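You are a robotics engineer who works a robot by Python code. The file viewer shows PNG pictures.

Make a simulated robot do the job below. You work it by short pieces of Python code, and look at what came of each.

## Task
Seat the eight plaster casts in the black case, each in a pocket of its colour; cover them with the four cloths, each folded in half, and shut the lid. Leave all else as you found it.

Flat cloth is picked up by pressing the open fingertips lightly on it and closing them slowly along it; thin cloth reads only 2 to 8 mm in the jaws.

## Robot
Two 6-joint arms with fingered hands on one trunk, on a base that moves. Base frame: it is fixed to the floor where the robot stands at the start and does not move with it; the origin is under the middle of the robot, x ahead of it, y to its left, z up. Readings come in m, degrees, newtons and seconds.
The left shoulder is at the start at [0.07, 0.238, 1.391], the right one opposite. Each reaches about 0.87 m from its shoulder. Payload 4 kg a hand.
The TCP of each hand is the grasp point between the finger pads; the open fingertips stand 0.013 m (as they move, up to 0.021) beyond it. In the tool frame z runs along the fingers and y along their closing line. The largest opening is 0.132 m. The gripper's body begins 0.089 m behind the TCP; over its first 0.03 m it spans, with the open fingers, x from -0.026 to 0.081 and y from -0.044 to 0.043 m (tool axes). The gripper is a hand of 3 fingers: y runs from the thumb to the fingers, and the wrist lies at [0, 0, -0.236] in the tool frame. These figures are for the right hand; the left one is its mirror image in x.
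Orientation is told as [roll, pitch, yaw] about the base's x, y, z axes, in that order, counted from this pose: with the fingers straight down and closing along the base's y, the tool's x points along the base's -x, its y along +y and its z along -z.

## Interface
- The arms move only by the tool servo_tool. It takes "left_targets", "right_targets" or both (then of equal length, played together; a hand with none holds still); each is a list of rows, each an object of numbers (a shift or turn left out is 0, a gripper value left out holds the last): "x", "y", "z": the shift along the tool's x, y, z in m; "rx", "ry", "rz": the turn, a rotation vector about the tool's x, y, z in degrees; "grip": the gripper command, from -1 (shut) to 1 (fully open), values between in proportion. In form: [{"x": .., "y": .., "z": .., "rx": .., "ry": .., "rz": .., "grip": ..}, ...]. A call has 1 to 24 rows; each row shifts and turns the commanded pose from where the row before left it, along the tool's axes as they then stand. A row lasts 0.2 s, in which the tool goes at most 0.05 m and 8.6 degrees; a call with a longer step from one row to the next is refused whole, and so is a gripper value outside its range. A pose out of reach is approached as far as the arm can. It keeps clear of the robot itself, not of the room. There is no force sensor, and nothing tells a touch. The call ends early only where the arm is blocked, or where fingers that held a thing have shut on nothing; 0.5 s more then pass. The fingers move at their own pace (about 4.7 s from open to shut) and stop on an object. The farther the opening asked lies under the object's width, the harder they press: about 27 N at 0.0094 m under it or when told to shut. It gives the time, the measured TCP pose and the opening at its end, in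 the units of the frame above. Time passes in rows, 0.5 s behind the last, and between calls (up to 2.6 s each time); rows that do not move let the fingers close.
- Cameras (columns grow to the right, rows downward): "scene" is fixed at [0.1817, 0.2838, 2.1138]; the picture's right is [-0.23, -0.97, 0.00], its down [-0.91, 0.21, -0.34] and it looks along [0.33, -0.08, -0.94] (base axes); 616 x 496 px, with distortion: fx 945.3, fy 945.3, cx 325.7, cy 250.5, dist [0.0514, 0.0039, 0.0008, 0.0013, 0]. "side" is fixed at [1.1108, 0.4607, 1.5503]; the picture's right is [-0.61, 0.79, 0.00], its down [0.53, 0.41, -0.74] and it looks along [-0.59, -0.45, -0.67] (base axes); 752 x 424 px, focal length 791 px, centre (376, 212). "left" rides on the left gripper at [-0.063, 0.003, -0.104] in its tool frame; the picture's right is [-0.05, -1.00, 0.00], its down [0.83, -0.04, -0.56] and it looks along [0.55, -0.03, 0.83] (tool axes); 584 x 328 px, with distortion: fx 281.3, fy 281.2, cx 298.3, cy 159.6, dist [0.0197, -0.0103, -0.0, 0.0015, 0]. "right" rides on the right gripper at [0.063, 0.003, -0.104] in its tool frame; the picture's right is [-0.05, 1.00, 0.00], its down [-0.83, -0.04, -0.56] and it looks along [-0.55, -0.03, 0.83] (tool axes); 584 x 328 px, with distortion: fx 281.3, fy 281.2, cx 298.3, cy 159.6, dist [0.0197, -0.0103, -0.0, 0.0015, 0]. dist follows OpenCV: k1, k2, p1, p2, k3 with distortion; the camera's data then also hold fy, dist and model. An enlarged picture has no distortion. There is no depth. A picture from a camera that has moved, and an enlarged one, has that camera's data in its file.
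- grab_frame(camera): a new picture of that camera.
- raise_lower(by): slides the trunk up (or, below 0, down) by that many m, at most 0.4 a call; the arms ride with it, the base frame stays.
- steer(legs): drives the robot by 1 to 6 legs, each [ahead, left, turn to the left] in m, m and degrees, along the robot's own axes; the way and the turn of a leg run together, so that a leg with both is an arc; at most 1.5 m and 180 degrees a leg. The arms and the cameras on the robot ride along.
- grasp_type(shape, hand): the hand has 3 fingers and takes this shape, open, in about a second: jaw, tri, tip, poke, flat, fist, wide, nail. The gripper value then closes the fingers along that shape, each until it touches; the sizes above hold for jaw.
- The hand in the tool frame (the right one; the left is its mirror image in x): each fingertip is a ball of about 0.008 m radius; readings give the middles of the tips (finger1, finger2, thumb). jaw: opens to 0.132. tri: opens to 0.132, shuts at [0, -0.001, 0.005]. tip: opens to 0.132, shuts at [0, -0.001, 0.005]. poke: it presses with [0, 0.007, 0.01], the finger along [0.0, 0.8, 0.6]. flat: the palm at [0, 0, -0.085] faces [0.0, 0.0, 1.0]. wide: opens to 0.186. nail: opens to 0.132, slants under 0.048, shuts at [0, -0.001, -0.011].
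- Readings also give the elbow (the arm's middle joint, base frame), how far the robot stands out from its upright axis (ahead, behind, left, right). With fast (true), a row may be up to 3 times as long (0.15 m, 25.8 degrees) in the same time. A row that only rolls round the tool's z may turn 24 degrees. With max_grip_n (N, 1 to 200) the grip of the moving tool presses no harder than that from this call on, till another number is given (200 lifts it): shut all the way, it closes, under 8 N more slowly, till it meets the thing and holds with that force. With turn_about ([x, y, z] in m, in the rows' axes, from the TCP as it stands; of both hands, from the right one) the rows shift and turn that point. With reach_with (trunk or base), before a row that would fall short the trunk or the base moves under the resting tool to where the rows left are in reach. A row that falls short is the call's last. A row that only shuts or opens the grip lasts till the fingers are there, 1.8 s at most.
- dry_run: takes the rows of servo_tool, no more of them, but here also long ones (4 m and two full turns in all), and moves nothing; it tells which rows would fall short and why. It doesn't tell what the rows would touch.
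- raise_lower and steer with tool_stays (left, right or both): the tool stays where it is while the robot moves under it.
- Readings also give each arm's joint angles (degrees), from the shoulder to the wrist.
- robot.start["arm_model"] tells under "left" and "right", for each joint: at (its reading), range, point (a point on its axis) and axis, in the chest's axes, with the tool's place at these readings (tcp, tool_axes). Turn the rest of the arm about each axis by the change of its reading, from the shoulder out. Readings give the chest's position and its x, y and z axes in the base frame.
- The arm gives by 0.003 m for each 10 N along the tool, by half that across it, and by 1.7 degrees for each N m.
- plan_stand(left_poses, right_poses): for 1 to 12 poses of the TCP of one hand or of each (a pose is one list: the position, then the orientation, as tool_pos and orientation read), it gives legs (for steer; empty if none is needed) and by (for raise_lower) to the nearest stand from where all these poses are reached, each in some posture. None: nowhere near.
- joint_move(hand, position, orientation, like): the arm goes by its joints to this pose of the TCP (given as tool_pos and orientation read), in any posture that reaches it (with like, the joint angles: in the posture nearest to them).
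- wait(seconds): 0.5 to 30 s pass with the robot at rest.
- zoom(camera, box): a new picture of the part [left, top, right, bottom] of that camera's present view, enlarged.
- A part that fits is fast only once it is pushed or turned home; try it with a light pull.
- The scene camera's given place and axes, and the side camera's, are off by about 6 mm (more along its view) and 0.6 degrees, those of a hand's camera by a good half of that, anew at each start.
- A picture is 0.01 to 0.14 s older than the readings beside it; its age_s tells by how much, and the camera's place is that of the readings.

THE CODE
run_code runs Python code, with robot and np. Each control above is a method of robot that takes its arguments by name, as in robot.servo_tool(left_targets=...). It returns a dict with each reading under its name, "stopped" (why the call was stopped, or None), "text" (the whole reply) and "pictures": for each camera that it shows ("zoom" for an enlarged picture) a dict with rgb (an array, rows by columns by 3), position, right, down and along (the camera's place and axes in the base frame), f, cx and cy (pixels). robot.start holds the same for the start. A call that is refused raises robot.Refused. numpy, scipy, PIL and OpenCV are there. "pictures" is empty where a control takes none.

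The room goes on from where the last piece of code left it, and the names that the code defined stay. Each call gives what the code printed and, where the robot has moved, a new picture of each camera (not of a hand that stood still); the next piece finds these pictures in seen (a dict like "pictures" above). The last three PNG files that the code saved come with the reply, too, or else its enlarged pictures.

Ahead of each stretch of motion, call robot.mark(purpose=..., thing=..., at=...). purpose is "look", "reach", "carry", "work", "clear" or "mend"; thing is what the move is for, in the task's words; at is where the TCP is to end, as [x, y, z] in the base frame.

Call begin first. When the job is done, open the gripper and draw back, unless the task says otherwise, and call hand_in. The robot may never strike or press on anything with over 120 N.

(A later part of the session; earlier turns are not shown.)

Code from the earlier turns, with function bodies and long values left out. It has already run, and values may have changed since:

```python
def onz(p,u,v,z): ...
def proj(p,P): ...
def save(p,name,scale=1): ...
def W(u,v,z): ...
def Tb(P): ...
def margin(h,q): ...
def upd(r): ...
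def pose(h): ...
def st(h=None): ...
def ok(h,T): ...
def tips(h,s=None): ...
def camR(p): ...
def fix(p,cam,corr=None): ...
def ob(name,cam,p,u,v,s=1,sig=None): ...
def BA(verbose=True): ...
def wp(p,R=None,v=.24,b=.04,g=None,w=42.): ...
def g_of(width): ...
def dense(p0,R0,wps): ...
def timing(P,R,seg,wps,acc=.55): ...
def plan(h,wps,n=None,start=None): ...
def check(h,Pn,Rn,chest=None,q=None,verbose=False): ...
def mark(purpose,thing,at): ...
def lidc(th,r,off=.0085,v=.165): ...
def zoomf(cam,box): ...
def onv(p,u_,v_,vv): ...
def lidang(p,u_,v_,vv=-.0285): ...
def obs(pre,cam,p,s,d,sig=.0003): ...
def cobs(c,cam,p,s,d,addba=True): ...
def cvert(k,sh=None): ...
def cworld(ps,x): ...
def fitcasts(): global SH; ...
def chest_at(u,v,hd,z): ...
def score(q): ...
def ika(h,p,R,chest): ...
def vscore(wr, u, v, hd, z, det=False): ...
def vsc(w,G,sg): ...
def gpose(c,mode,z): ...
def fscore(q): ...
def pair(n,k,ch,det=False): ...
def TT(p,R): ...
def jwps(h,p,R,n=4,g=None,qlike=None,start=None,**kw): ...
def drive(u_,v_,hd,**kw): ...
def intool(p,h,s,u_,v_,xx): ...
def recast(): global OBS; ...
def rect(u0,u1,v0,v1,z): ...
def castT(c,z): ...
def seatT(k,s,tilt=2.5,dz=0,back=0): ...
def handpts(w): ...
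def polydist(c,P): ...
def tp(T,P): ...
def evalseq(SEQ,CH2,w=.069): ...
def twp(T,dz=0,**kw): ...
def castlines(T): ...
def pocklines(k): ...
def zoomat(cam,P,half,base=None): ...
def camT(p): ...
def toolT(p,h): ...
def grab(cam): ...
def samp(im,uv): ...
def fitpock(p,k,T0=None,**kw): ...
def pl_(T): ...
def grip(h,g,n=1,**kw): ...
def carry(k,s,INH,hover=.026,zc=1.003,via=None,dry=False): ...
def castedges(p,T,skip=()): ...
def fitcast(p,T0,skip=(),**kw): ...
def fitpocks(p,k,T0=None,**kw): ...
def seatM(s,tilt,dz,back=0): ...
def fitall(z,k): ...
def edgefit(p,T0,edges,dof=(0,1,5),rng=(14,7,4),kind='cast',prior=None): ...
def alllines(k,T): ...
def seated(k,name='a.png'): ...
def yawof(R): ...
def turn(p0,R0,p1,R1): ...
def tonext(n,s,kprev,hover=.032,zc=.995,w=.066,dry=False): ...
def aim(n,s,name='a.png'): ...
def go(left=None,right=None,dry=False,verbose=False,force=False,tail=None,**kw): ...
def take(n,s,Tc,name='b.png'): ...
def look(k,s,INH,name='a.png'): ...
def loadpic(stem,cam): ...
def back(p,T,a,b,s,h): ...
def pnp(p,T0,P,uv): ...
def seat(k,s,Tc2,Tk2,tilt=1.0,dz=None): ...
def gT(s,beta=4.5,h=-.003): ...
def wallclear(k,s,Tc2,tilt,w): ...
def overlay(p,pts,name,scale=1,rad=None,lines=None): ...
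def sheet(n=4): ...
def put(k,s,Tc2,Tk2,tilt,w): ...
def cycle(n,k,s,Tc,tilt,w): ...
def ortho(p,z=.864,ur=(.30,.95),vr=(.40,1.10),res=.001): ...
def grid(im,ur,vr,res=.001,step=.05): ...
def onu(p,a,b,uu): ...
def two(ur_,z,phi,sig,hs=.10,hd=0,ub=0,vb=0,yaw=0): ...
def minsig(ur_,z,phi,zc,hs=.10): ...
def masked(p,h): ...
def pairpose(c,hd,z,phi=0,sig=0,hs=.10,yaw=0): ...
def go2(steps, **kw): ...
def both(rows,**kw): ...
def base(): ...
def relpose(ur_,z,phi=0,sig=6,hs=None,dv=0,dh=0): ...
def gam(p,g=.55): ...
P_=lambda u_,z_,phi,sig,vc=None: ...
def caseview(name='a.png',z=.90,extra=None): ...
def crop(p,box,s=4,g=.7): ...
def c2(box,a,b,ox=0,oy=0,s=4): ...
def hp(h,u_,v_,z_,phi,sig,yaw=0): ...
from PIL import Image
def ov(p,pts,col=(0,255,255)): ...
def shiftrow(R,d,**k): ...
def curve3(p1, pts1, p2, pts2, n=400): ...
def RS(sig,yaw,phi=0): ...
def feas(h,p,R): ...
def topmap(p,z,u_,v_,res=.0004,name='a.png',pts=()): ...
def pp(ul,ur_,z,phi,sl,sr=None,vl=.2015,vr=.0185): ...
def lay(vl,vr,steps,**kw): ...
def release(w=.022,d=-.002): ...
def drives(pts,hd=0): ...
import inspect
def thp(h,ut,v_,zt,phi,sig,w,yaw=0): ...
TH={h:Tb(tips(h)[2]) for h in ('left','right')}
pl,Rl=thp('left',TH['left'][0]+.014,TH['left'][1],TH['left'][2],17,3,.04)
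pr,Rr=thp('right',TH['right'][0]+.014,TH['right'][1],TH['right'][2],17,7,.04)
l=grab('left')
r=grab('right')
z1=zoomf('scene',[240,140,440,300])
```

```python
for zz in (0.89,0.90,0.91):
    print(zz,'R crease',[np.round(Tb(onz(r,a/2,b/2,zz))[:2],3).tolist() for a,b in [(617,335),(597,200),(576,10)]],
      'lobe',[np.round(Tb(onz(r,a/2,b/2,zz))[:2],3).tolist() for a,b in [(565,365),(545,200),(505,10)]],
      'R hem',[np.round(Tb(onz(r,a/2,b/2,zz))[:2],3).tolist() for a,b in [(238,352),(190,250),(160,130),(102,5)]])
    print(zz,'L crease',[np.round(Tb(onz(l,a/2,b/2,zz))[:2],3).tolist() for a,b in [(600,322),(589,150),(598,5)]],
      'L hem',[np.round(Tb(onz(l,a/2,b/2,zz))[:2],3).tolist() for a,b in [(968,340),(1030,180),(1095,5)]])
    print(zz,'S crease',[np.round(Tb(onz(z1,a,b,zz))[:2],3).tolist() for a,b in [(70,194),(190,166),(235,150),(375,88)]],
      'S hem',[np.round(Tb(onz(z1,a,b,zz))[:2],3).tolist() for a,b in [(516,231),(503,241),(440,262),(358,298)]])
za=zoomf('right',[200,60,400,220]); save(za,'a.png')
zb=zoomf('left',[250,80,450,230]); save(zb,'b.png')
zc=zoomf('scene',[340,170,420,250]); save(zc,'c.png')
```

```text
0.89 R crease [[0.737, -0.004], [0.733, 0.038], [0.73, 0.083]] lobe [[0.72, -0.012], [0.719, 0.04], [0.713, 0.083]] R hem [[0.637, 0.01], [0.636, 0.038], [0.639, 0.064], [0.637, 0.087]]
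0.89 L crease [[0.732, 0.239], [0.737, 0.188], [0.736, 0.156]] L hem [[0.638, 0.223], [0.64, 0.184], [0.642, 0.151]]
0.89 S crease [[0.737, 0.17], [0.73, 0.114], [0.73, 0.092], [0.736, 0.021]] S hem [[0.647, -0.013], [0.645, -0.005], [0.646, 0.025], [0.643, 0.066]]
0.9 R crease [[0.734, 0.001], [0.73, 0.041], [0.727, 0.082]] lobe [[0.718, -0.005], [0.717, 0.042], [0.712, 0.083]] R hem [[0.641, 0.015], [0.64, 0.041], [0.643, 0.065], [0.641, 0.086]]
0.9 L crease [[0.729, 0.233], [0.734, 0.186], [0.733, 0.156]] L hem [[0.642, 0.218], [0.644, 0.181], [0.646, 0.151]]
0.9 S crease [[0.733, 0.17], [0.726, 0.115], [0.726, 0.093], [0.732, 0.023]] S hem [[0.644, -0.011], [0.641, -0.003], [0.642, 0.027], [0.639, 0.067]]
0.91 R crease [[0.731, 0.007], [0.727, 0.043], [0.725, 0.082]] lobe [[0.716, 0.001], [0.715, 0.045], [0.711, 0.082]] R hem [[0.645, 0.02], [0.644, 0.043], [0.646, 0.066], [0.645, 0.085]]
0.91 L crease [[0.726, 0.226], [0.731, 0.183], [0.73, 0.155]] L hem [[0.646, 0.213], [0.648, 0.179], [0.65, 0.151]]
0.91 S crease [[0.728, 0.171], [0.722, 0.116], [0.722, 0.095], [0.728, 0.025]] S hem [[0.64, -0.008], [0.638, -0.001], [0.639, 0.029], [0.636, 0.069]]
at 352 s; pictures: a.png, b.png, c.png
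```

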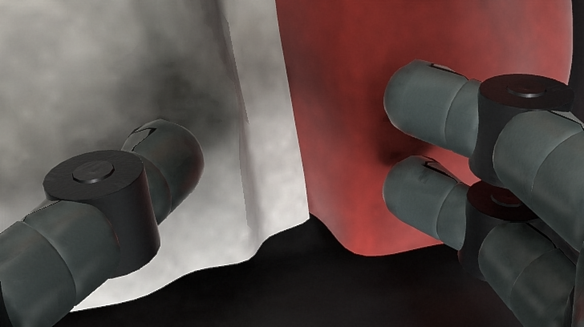

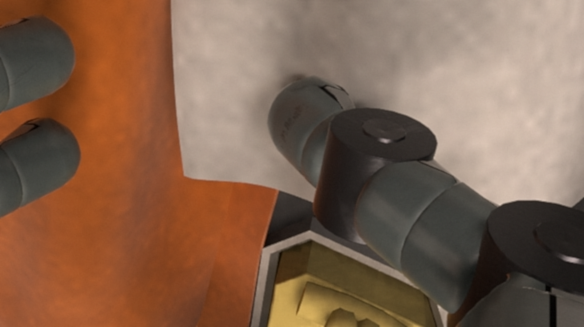

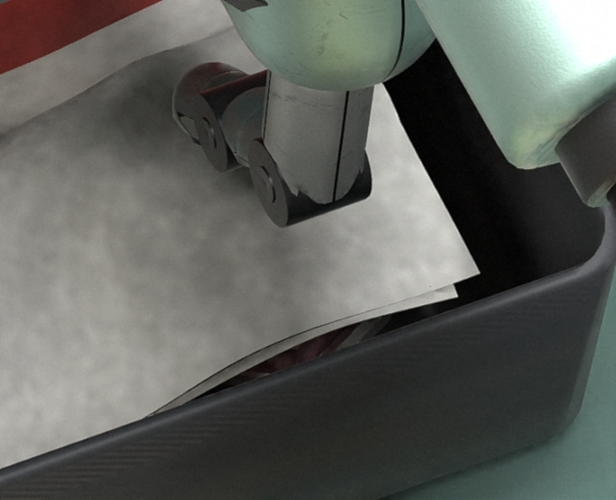

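```python
def intool(pic,h,a,b,xx):
    p,R=pose(h)
    P0=np.array(pic['position']); P1=onz(pic,a,b,0.9)
    o=R.T@(P0-p); d=R.T@(P1-P0)
    t=(xx-o[0])/d[0]
    return np.round(o+t*d,4)
for xx in (0.009,0.011,0.013):
    print(xx,[intool(r,'right',a/2,b/2,xx).tolist() for a,b in [(230,390),(157,425),(165,400),(405,290),(358,300),(165,460),(138,650)]])
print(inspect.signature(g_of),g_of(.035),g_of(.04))
```

```text
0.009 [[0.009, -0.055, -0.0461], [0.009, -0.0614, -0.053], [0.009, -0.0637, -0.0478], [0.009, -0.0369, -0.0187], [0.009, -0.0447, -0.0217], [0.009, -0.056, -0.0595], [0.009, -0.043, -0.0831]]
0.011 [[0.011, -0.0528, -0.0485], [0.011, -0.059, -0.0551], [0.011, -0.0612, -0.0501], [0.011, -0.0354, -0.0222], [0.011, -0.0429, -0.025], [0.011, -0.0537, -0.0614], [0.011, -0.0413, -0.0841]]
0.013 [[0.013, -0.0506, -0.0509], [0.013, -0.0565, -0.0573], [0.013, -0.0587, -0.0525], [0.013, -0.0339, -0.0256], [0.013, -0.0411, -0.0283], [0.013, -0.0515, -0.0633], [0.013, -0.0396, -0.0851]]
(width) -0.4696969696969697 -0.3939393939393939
at 352 s; pictures: none, as the robot has not moved
```

```python
TH={h:Tb(tips(h)[2]) for h in ('left','right')}
VL,VR=0.2088,0.0305
def path(h,v_,s0):
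    t=TH[h]
    a=thp(h,t[0]-.009,v_,t[2],16,s0,.04)
    b=thp(h,t[0]-.013,v_,t[2]+.012,12,s0,.04)
    c=hp(h,.680,v_,.926,-1,1.5)
    d=hp(h,.679,v_,.9155,-2,1)
    return [wp(*a,v=.03,w=14,b=0.0),wp(*b,v=.05,w=25,b=.004),wp(*c,v=.08,w=30,b=.006,g=g_of(.038)),wp(*d,v=.03,w=14,g=g_of(.038))]
go(left=path('left',VL,3),right=path('right',VR,7),dry=True,verbose=True)
```

```text
[0.72  0.209 0.922] [ 43. -14.   0.  57.  -9. -83.   7.] 0.0 0.206
[0.715 0.209 0.923] [ 43. -14.   0.  57.  -9. -85.   7.] 0.0 0.204
[0.712 0.209 0.931] [ 45. -13.   0.  54.  -8. -88.   8.] 0.0 0.194
[0.701 0.209 0.93 ] [ 48. -13.   0.  50.  -8. -91.   8.] 0.0 0.191
[0.688 0.209 0.928] [ 50. -13.   0.  46.  -7. -94.   9.] 0.0 0.191
[0.681 0.209 0.925] [ 52. -13.   0.  42.  -6. -95.  10.] 0.0 0.194
[0.679 0.209 0.92 ] [ 53. -13.   0.  40.  -6. -95.  10.] 0.0 0.198
[0.679 0.209 0.916] [ 54. -13.   0.  38.  -6. -94.  10.] 0.0 0.203
left 8 rows; ik err 0.0000 margin 9 q2min -14 q4min 38 |q6|min 83 step 5 shelf 0.191 end [ 54. -13.   0.  38.  -6. -94.  10.]
[0.719 0.03  0.922] [ 43. -15.   0.  56.  -6. -82.   7.] 0.0 0.208
[0.715 0.03  0.924] [ 43. -15.   0.  56.  -6. -84.   7.] 0.0 0.205
[0.712 0.03  0.931] [ 46. -14.   0.  53.  -5. -87.   8.] 0.0 0.194
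[0.7  0.03 0.93] [ 49. -15.   0.  49.  -6. -90.  10.] 0.0 0.191
[0.688 0.03  0.928] [ 52. -15.   0.  43.  -7. -93.  11.] 0.0 0.191
[0.681 0.03  0.925] [ 54. -15.   0.  39.  -7. -94.  12.] 0.0 0.194
[0.679 0.03  0.92 ] [ 55. -15.   0.  36.  -7. -93.  12.] 0.0 0.198
[0.679 0.03  0.916] [ 56. -15.   0.  33.  -7. -92.  13.] 0.0 0.203
right 8 rows; ik err 0.0000 margin 8 q2min -15 q4min 33 |q6|min 82 step 6 shelf 0.191 end [ 56. -15.   0.  33.  -7. -92.  13.]
every row is in reach
left fingertips at the last pose, as now bent (base frame): [[0.677, 0.283, 0.909], [0.674, 0.307, 0.909], [0.619, 0.288, 0.912]]
right fingertips at the last pose, as now bent (base frame): [[0.696, 0.13, 0.91], [0.699, 0.106, 0.91], [0.641, 0.111, 0.913]]
at 352 s; pictures: scene, side
```

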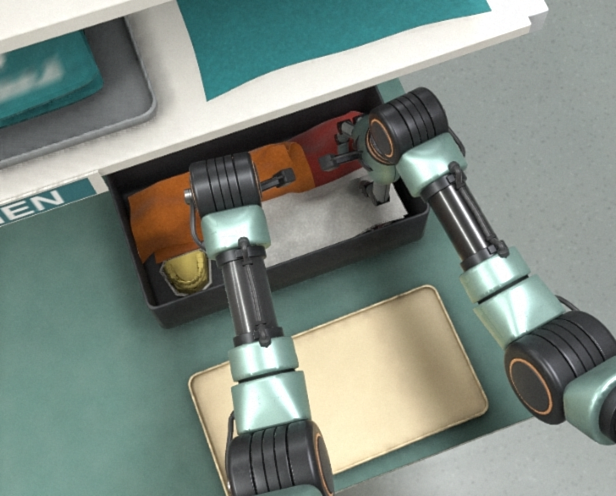

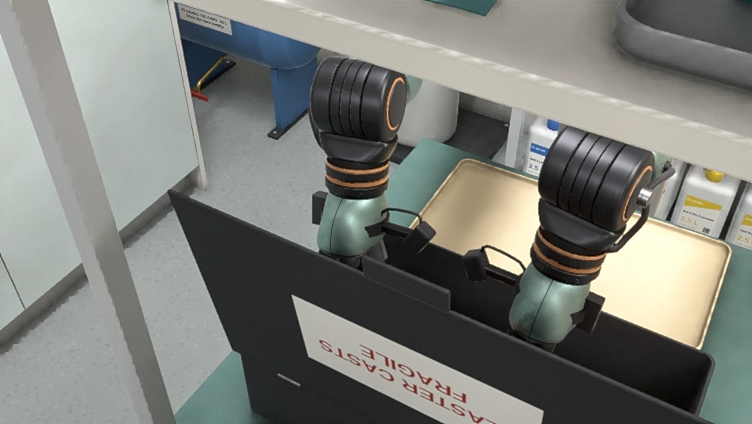

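```python
def path(h,v_,s0):
    t=TH[h]
    a=thp(h,t[0]-.009,v_,t[2],16,s0,.04)
    b=thp(h,t[0]-.013,v_,t[2]+.012,12,s0,.04)
    c=hp(h,.6805,v_,.926,-1,1.5)
    d=hp(h,.6795,v_,.9152,-1.5,1)
    return [wp(*a,v=.03,w=14,b=0.0),wp(*b,v=.05,w=25,b=.004),wp(*c,v=.08,w=30,b=.006),wp(*d,v=.025,w=14)]
mark('mend','white cloth',W(.6795,VL,.915))
go(left=path('left',VL,3),right=path('right',VR,7))
st(); print([np.round(Tb(t),4) for h in ('left','right') for t in tips(h)])
l=grab('left'); r=grab('right'); save(l,'a.png',2); save(r,'b.png',2)
```

```text
left 8 rows; ik err 0.0000 margin 9 q2min -14 q4min 39 |q6|min 83 step 5 shelf 0.191 end [ 53. -13.   0.  39.  -6. -94.  10.]
right 8 rows; ik err 0.0000 margin 8 q2min -15 q4min 35 |q6|min 83 step 6 shelf 0.191 end [ 55. -15.   0.  35.  -7. -92.  13.]
left at [0.6805 0.2084 0.9143] err mm [ 1.  -0.4 -0.9] w 0.0392 t 355.0
right at [0.6795 0.0303 0.9158] err mm [-0.  -0.2  0.6] w 0.0407 t 355.0
left T [0.6805 0.2084 0.9143] ori [-1.4, -1.2, -83.0] w 0.0392 q [51.7, -13.4, 0.0, 41.7, -6.9, -95.0, 9.9]
right T [0.6795 0.0303 0.9158] ori [-1.6, 1.1, -83.0] w 0.0407 q [53.2, -15.3, 0.0, 38.6, -7.7, -93.9, 12.2]
t 355.0 base [0.0218, 0.1098, 6.9] chest [0.0287, 0.1128, 1.3303]
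[array([0.7088, 0.1961, 0.9087]), array([0.7078, 0.2203, 0.9083]), array([0.6511, 0.2085, 0.9107]), array([0.7075, 0.0426, 0.911 ]), array([0.708 , 0.0179, 0.9101]), array([0.6505, 0.0305, 0.9126])]
at 355 s; pictures: scene, right, left, side, a.png, b.png
```

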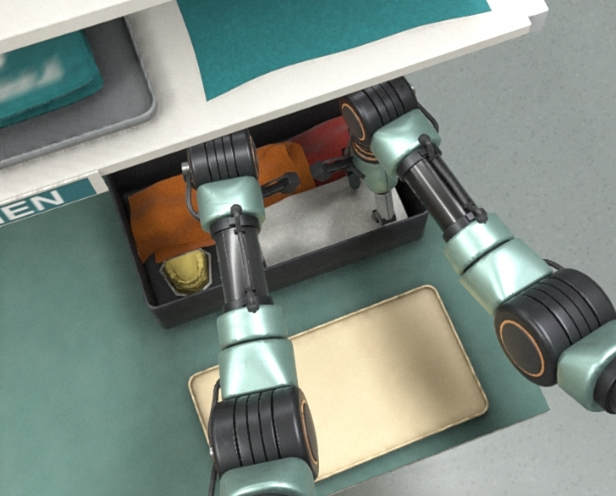

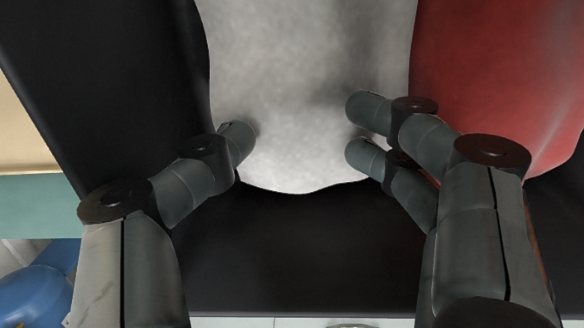

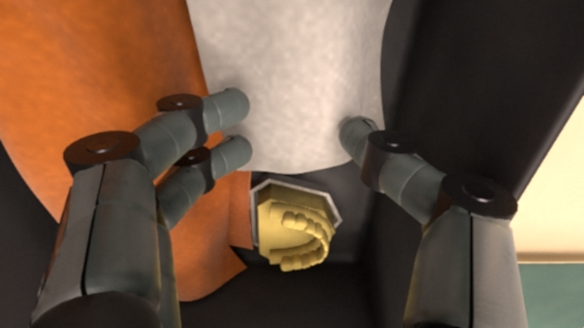

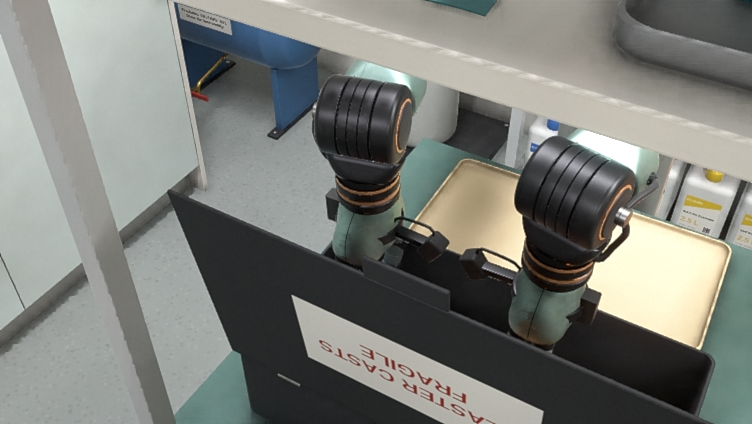

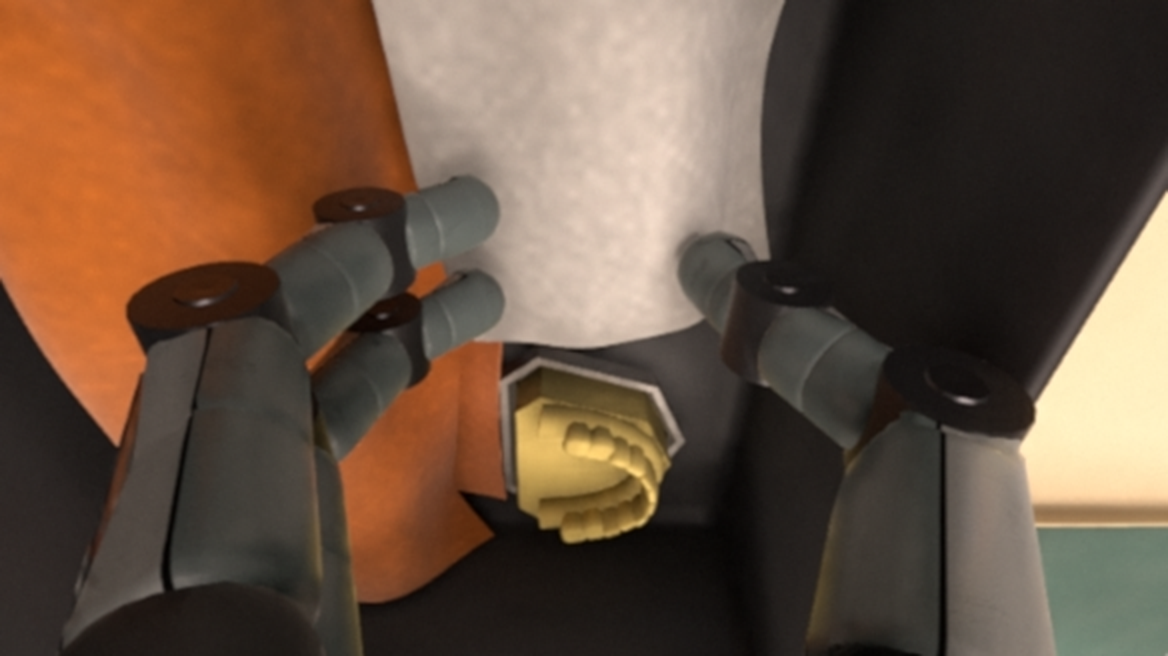

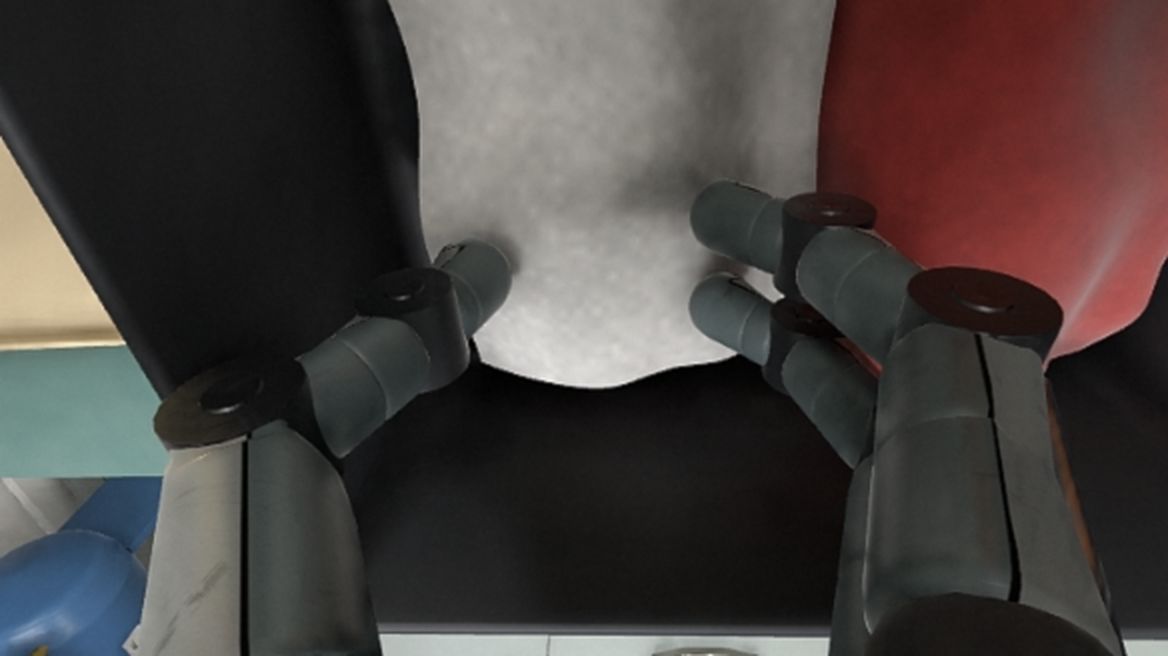

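```python
res=robot.servo_tool(left_targets=[dict(z=0.0)]+[dict(grip=-1.)]*2,right_targets=[dict(z=0.0016)]+[dict(grip=-1.)]*2)
upd(res); print(res['stopped'])
st(); print([np.round(Tb(t),4) for h in ('left','right') for t in tips(h)])
l=grab('left'); r=grab('right'); save(l,'a.png',2); save(r,'b.png',2)
```

```text
None
left T [0.6794 0.2085 0.9154] ori [-1.3, -1.3, -83.0] w 0.0 q [51.6, -13.3, 0.0, 41.8, -6.8, -95.0, 9.8]
right T [0.6792 0.0305 0.9171] ori [-1.5, 1.2, -83.0] w 0.0 q [53.4, -15.3, 0.0, 38.2, -7.6, -93.6, 12.2]
t 357.7 base [0.0218, 0.1098, 6.9] chest [0.0269, 0.1125, 1.3303]
[array([0.6853, 0.1965, 0.9102]), array([0.6865, 0.2198, 0.9116]), array([0.6751, 0.2081, 0.9128]), array([0.6846, 0.0425, 0.9109]), array([0.6889, 0.0179, 0.9121]), array([0.6724, 0.031 , 0.9119])]
at 358 s; pictures: scene, right, left, side, a.png, b.png
```

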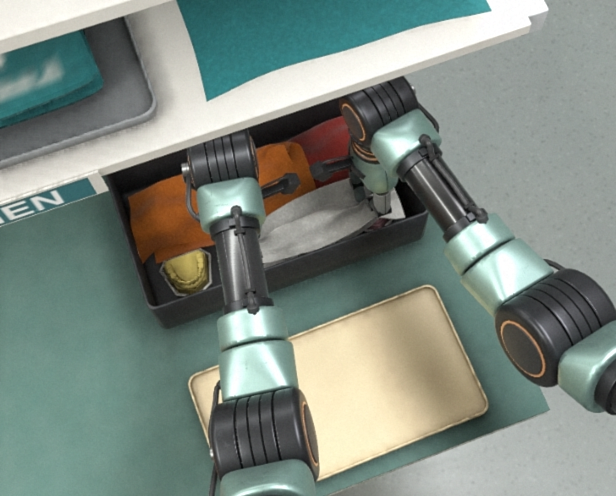

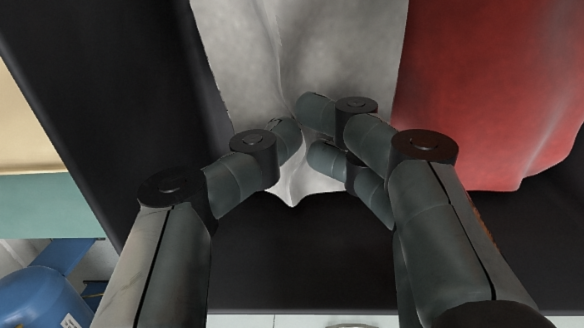

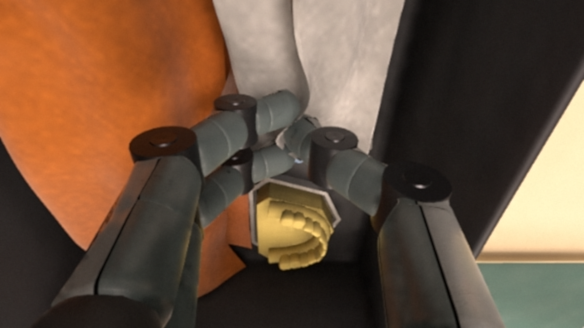

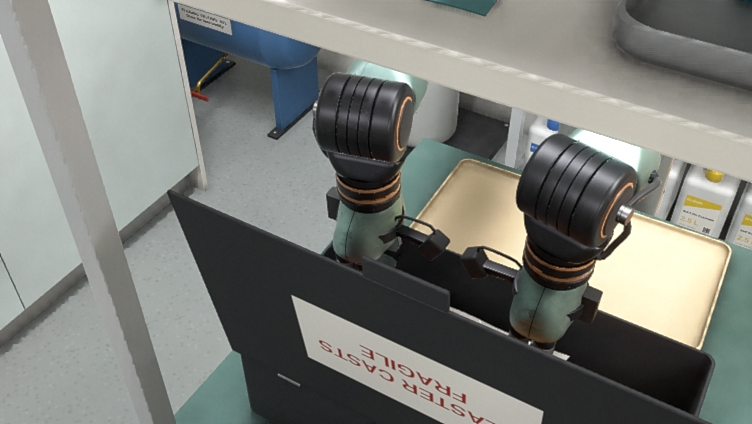

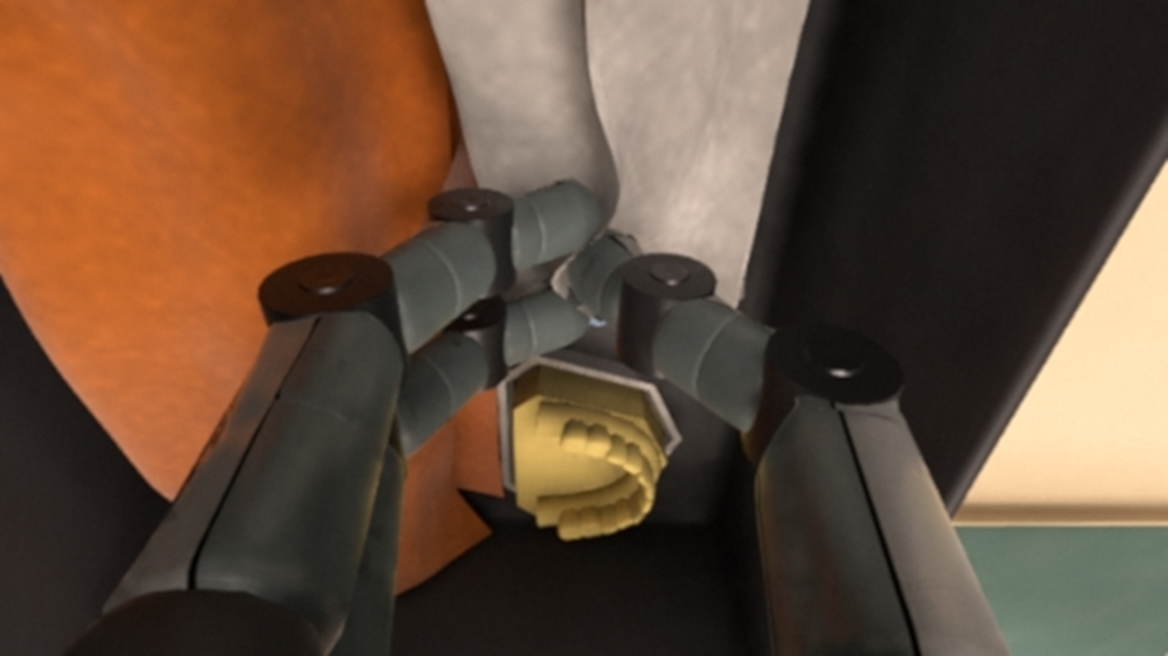

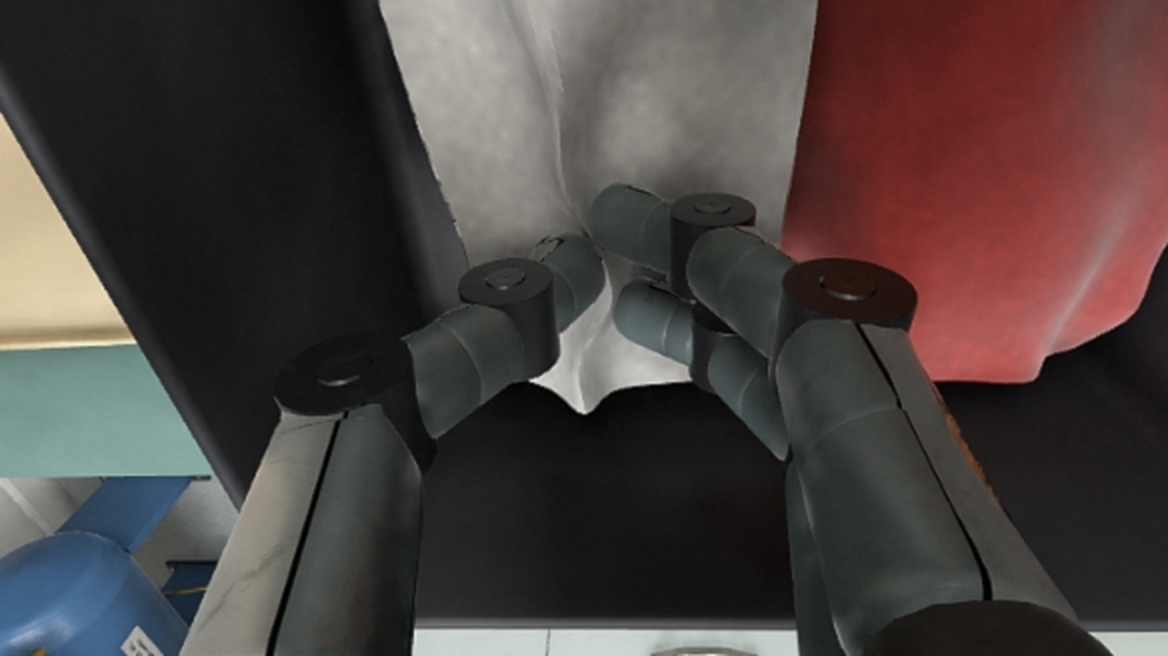

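```python
go(left=[wp(*hp('left',.683,VL,.935,0,2),v=.05),wp(*hp('left',.695,VL,.965,4,3),v=.08)],
   right=[wp(*hp('right',.683,VR,.935,0,2),v=.05),wp(*hp('right',.695,VR,.965,4,3),v=.08)])
st()
l=grab('left'); r=grab('right'); save(l,'a.png',2); save(r,'b.png',2)
z1=zoomf('scene',[240,140,440,300]); save(z1,'c.png')
```

```text
left 5 rows; ik err 0.0000 margin 10 q2min -13 q4min 41 |q6|min 95 step 3 shelf 0.155 end [ 51. -13.   0.  51.  -6. -99.   9.]
right 5 rows; ik err 0.0000 margin 7 q2min -16 q4min 38 |q6|min 93 step 3 shelf 0.154 end [ 52. -16.   0.  48.  -7. -97.  11.]
left at [0.6953 0.2089 0.9638] err mm [ 0.3  0.1 -1.2] w 0.0 t 359.4
right at [0.6948 0.0304 0.9627] err mm [-0.2 -0.1 -2.3] w 0.0 t 359.4
left T [0.6953 0.2089 0.9638] ori [3.8, -2.9, -82.7] w 0.0 q [50.4, -13.6, 0.0, 52.9, -6.6, -99.5, 9.0]
right T [0.6948 0.0304 0.9627] ori [3.9, 2.8, -82.5] w 0.0 q [51.0, -15.7, 0.0, 50.8, -8.0, -98.2, 10.3]
t 359.4 base [0.0218, 0.1098, 6.9] chest [0.028, 0.1128, 1.3303]
at 361 s; pictures: scene, right, left, side, a.png, b.png, c.png
```

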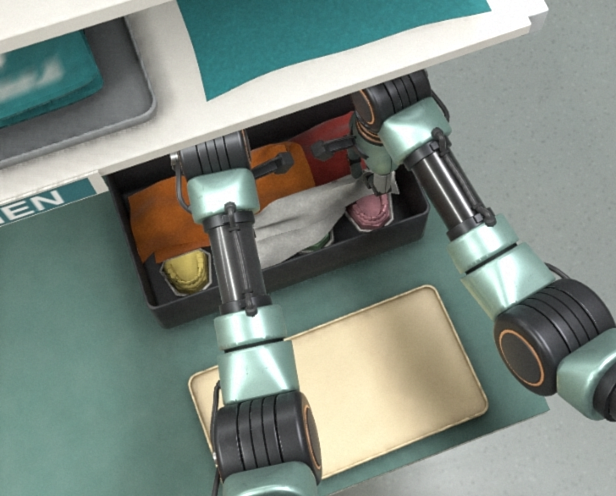

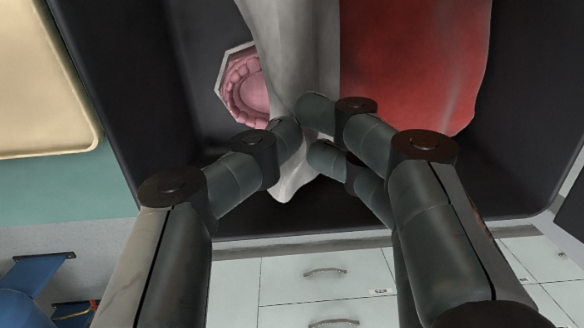

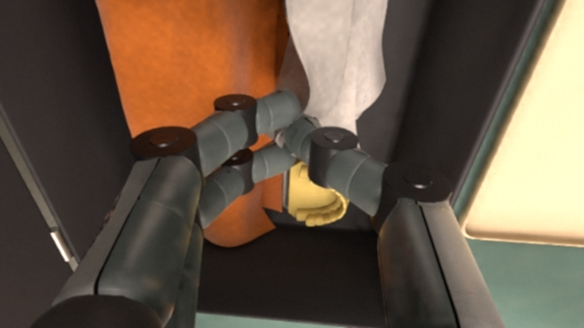

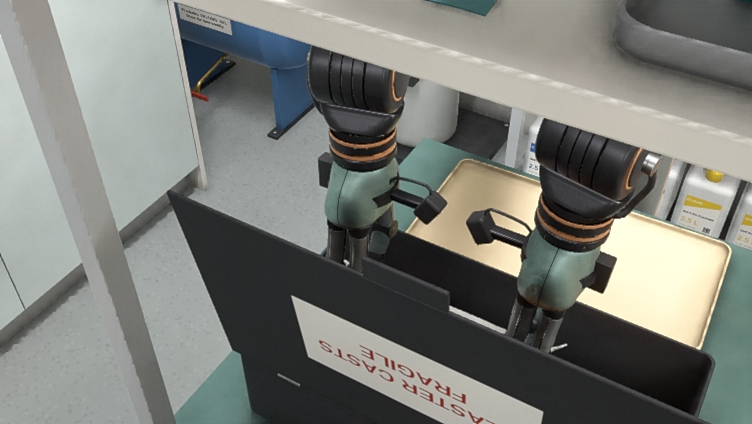

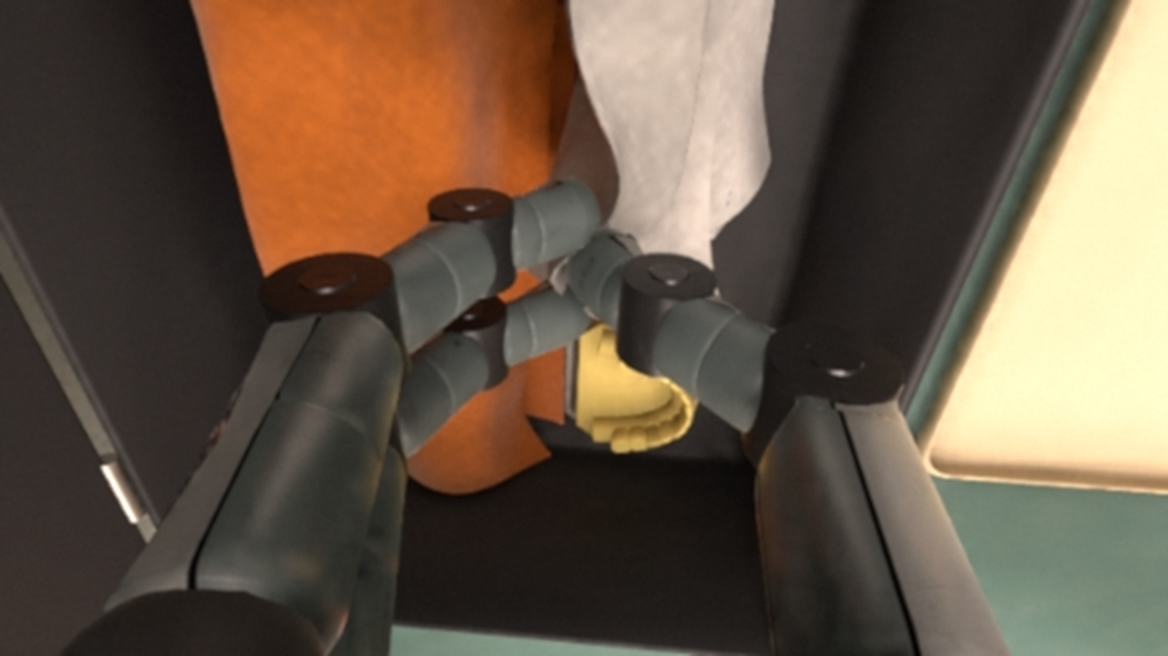

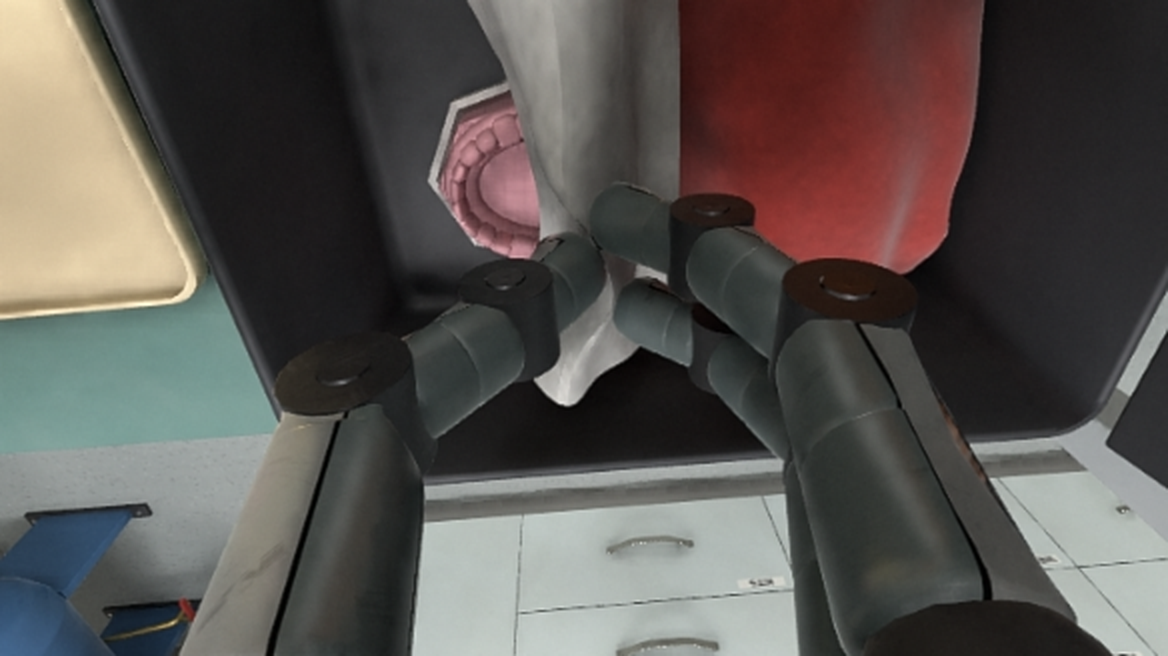

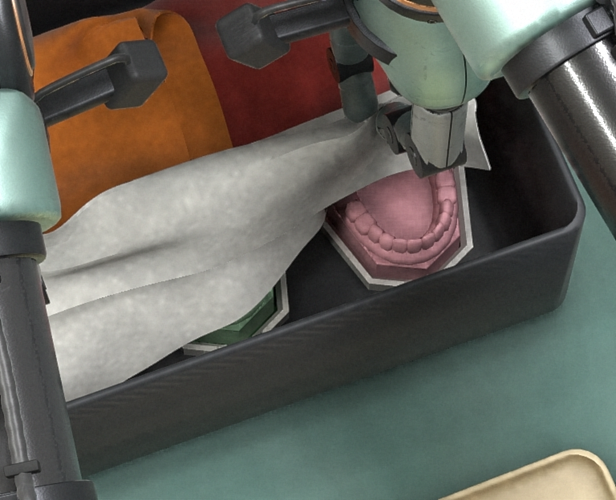

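```python
za=zoomf('left',[230,0,430,170]); save(za,'a.png',1.5)
zb=zoomf('right',[200,0,400,220]); save(zb,'b.png',1.5)
zc=zoomf('side',[300,240,620,400]); save(zc,'c.png',1.5)
for zz in (.89,.90,.92,.94): print(zz,[np.round(Tb(onz(l,a/2,b/2,zz))[:2],3).tolist() for a,b in [(770,160),(772,10),(712,238),(705,10),(680,250)]])
```

```text
0.89 [[0.644, 0.198], [0.653, 0.156], [0.658, 0.226], [0.671, 0.157], [0.669, 0.231]]
0.9 [[0.647, 0.195], [0.655, 0.156], [0.66, 0.222], [0.672, 0.157], [0.67, 0.227]]
0.92 [[0.652, 0.19], [0.659, 0.155], [0.664, 0.213], [0.675, 0.156], [0.672, 0.218]]
0.94 [[0.657, 0.185], [0.663, 0.155], [0.667, 0.205], [0.677, 0.155], [0.675, 0.209]]
at 364 s; pictures: a.png, b.png, c.png
```

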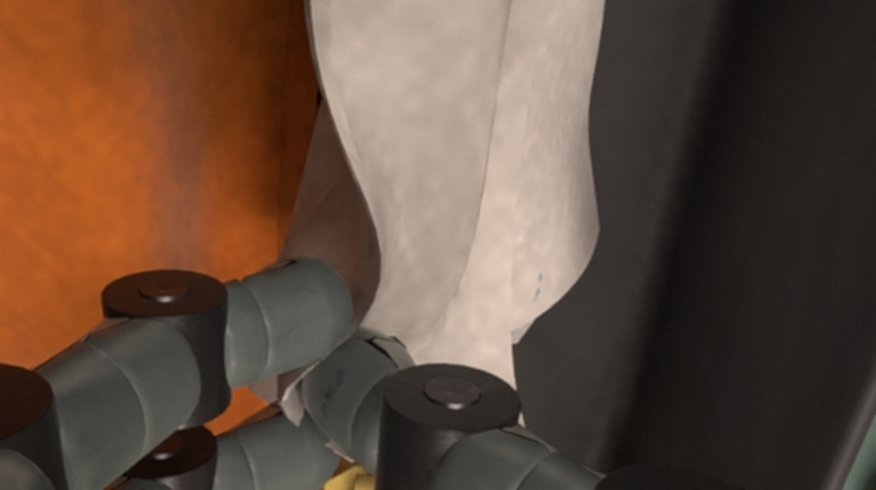

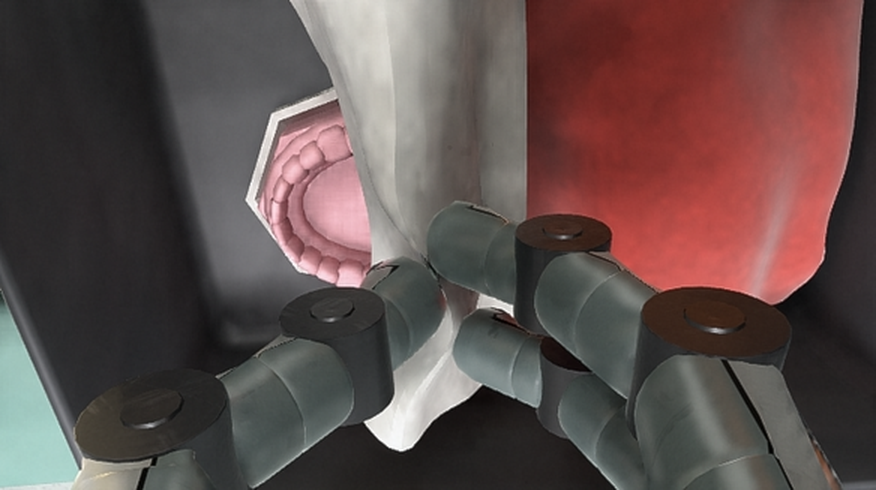

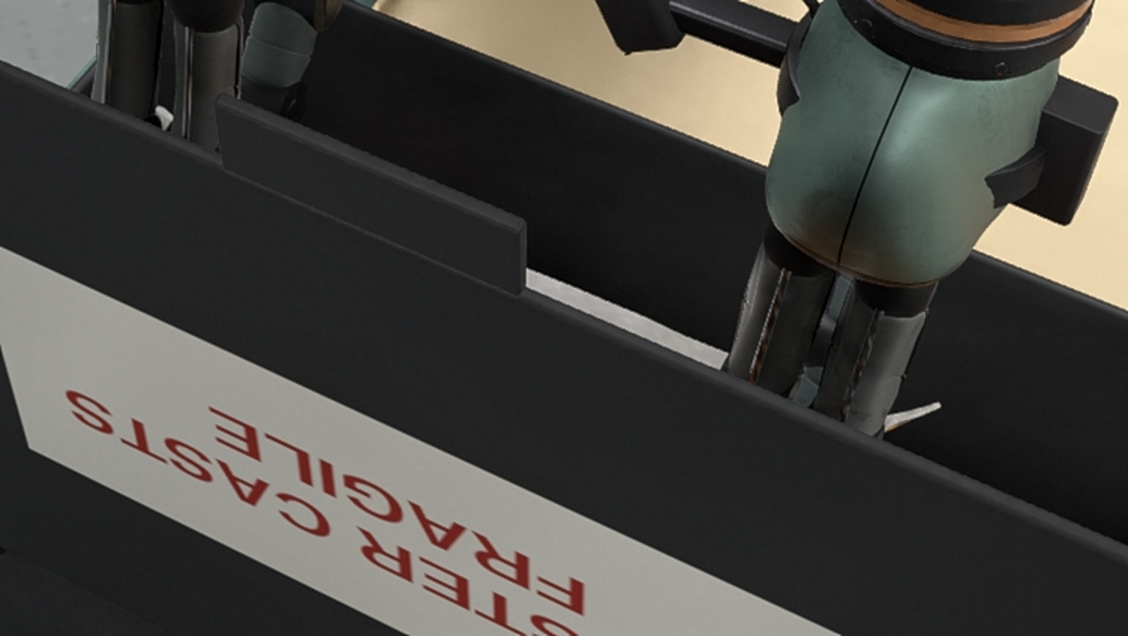

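```python
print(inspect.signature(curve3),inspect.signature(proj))
zs=zoomf('scene',[320,160,420,240]); save(zs,'a.png',1.5)
zr=zoomf('right',[220,90,360,220]); save(zr,'b.png',1.5)
im=zs['rgb'].copy()
import cv2
for (a,b) in [(540,232),(535,180),(515,100),(495,50),(470,5)]:
    out=[]
    for zz in (.90,.91,.92,.93,.94,.95):
        P=onz(r,a/2,b/2,zz); q=proj(zs,P); out.append(np.round(q).astype(int).tolist())
        cv2.circle(im,(int(q[0]),int(q[1])),2 if zz!=.90 else 4,(0,255,255) if zz!=.93 else (255,0,0),-1)
    print((a,b),np.round(Tb(onz(r,a/2,b/2,.92)),3),out)
Image.fromarray(im).resize((im.shape[1]*3//2,im.shape[0]*3//2)).save('c.png')
```

```text
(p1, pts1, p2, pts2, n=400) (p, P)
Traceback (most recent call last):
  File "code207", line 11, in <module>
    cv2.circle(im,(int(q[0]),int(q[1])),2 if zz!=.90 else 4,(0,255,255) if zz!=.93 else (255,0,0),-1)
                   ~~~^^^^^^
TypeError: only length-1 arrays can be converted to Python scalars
at 368 s; pictures: a.png, b.png
```

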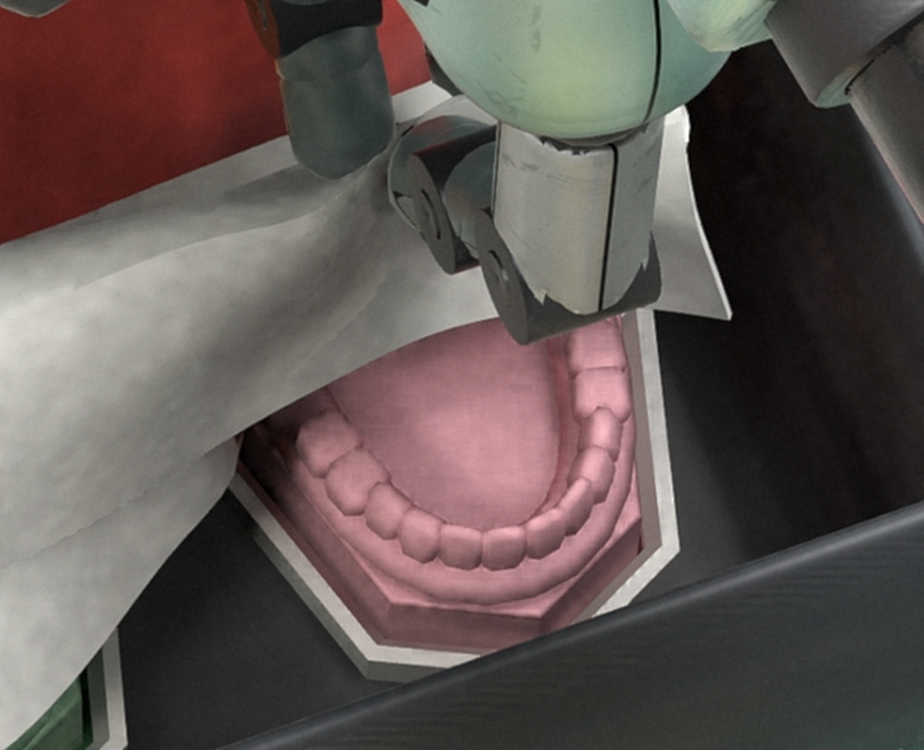

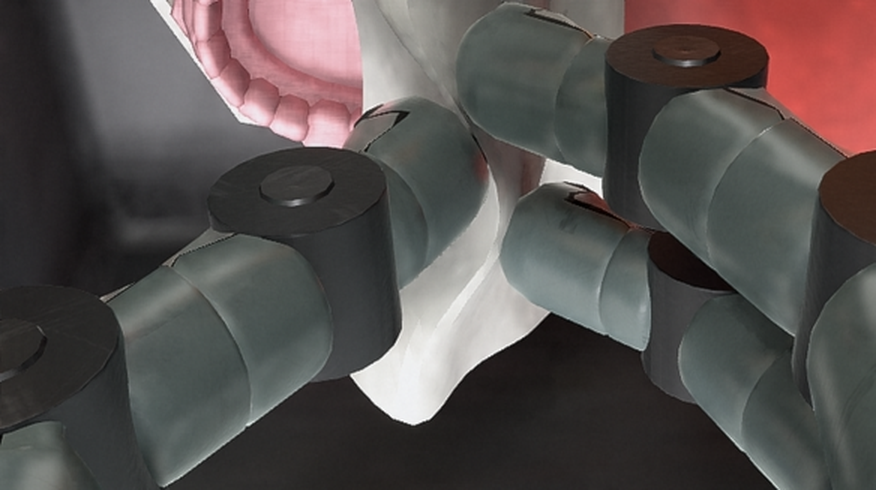

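```python
zr=zoomf('right',[220,0,360,130]); 
im=zr['rgb'].copy()
for (a,b) in [(490,321),(400,350),(320,388),(240,435),(120,500),(230,480),(180,545),(120,625)]:
    out=[]
    for zz in (.89,.90,.91,.92,.93,.94,.95):
        P=onz(zs,a/1.5,b/1.5,zz); q=np.array(proj(zr,P)).ravel(); out.append(np.round(q).astype(int).tolist())
        cv2.circle(im,(int(q[0]),int(q[1])),1 if zz!=.90 else 3,(0,255,255) if zz!=.93 else (255,0,0),-1)
    print((a,b),np.round(Tb(onz(zs,a/1.5,b/1.5,.90)),3),np.round(Tb(onz(zs,a/1.5,b/1.5,.93)),3))
Image.fromarray(im).resize((im.shape[1]*2,im.shape[0]*2)).save('a.png')
g=zr['rgb'].astype(float).mean(2); g=np.clip((g-90)*2.2,0,255).astype(np.uint8)
Image.fromarray(g).resize((im.shape[1]*2,im.shape[0]*2)).save('b.png')
```

```text
(490, 321) [0.688 0.023 0.9  ] [0.677 0.029 0.93 ]
(400, 350) [0.689 0.037 0.9  ] [0.677 0.043 0.93 ]
(320, 388) [0.687 0.051 0.9  ] [0.676 0.056 0.93 ]
(240, 435) [0.685 0.065 0.9  ] [0.673 0.07  0.93 ]
(120, 500) [0.681 0.085 0.9  ] [0.67 0.09 0.93]
(230, 480) [0.678 0.069 0.9  ] [0.667 0.074 0.93 ]
(180, 545) [0.671 0.08  0.9  ] [0.66  0.084 0.93 ]
(120, 625) [0.662 0.093 0.9  ] [0.651 0.097 0.93 ]
at 371 s; pictures: a.png, b.png
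```

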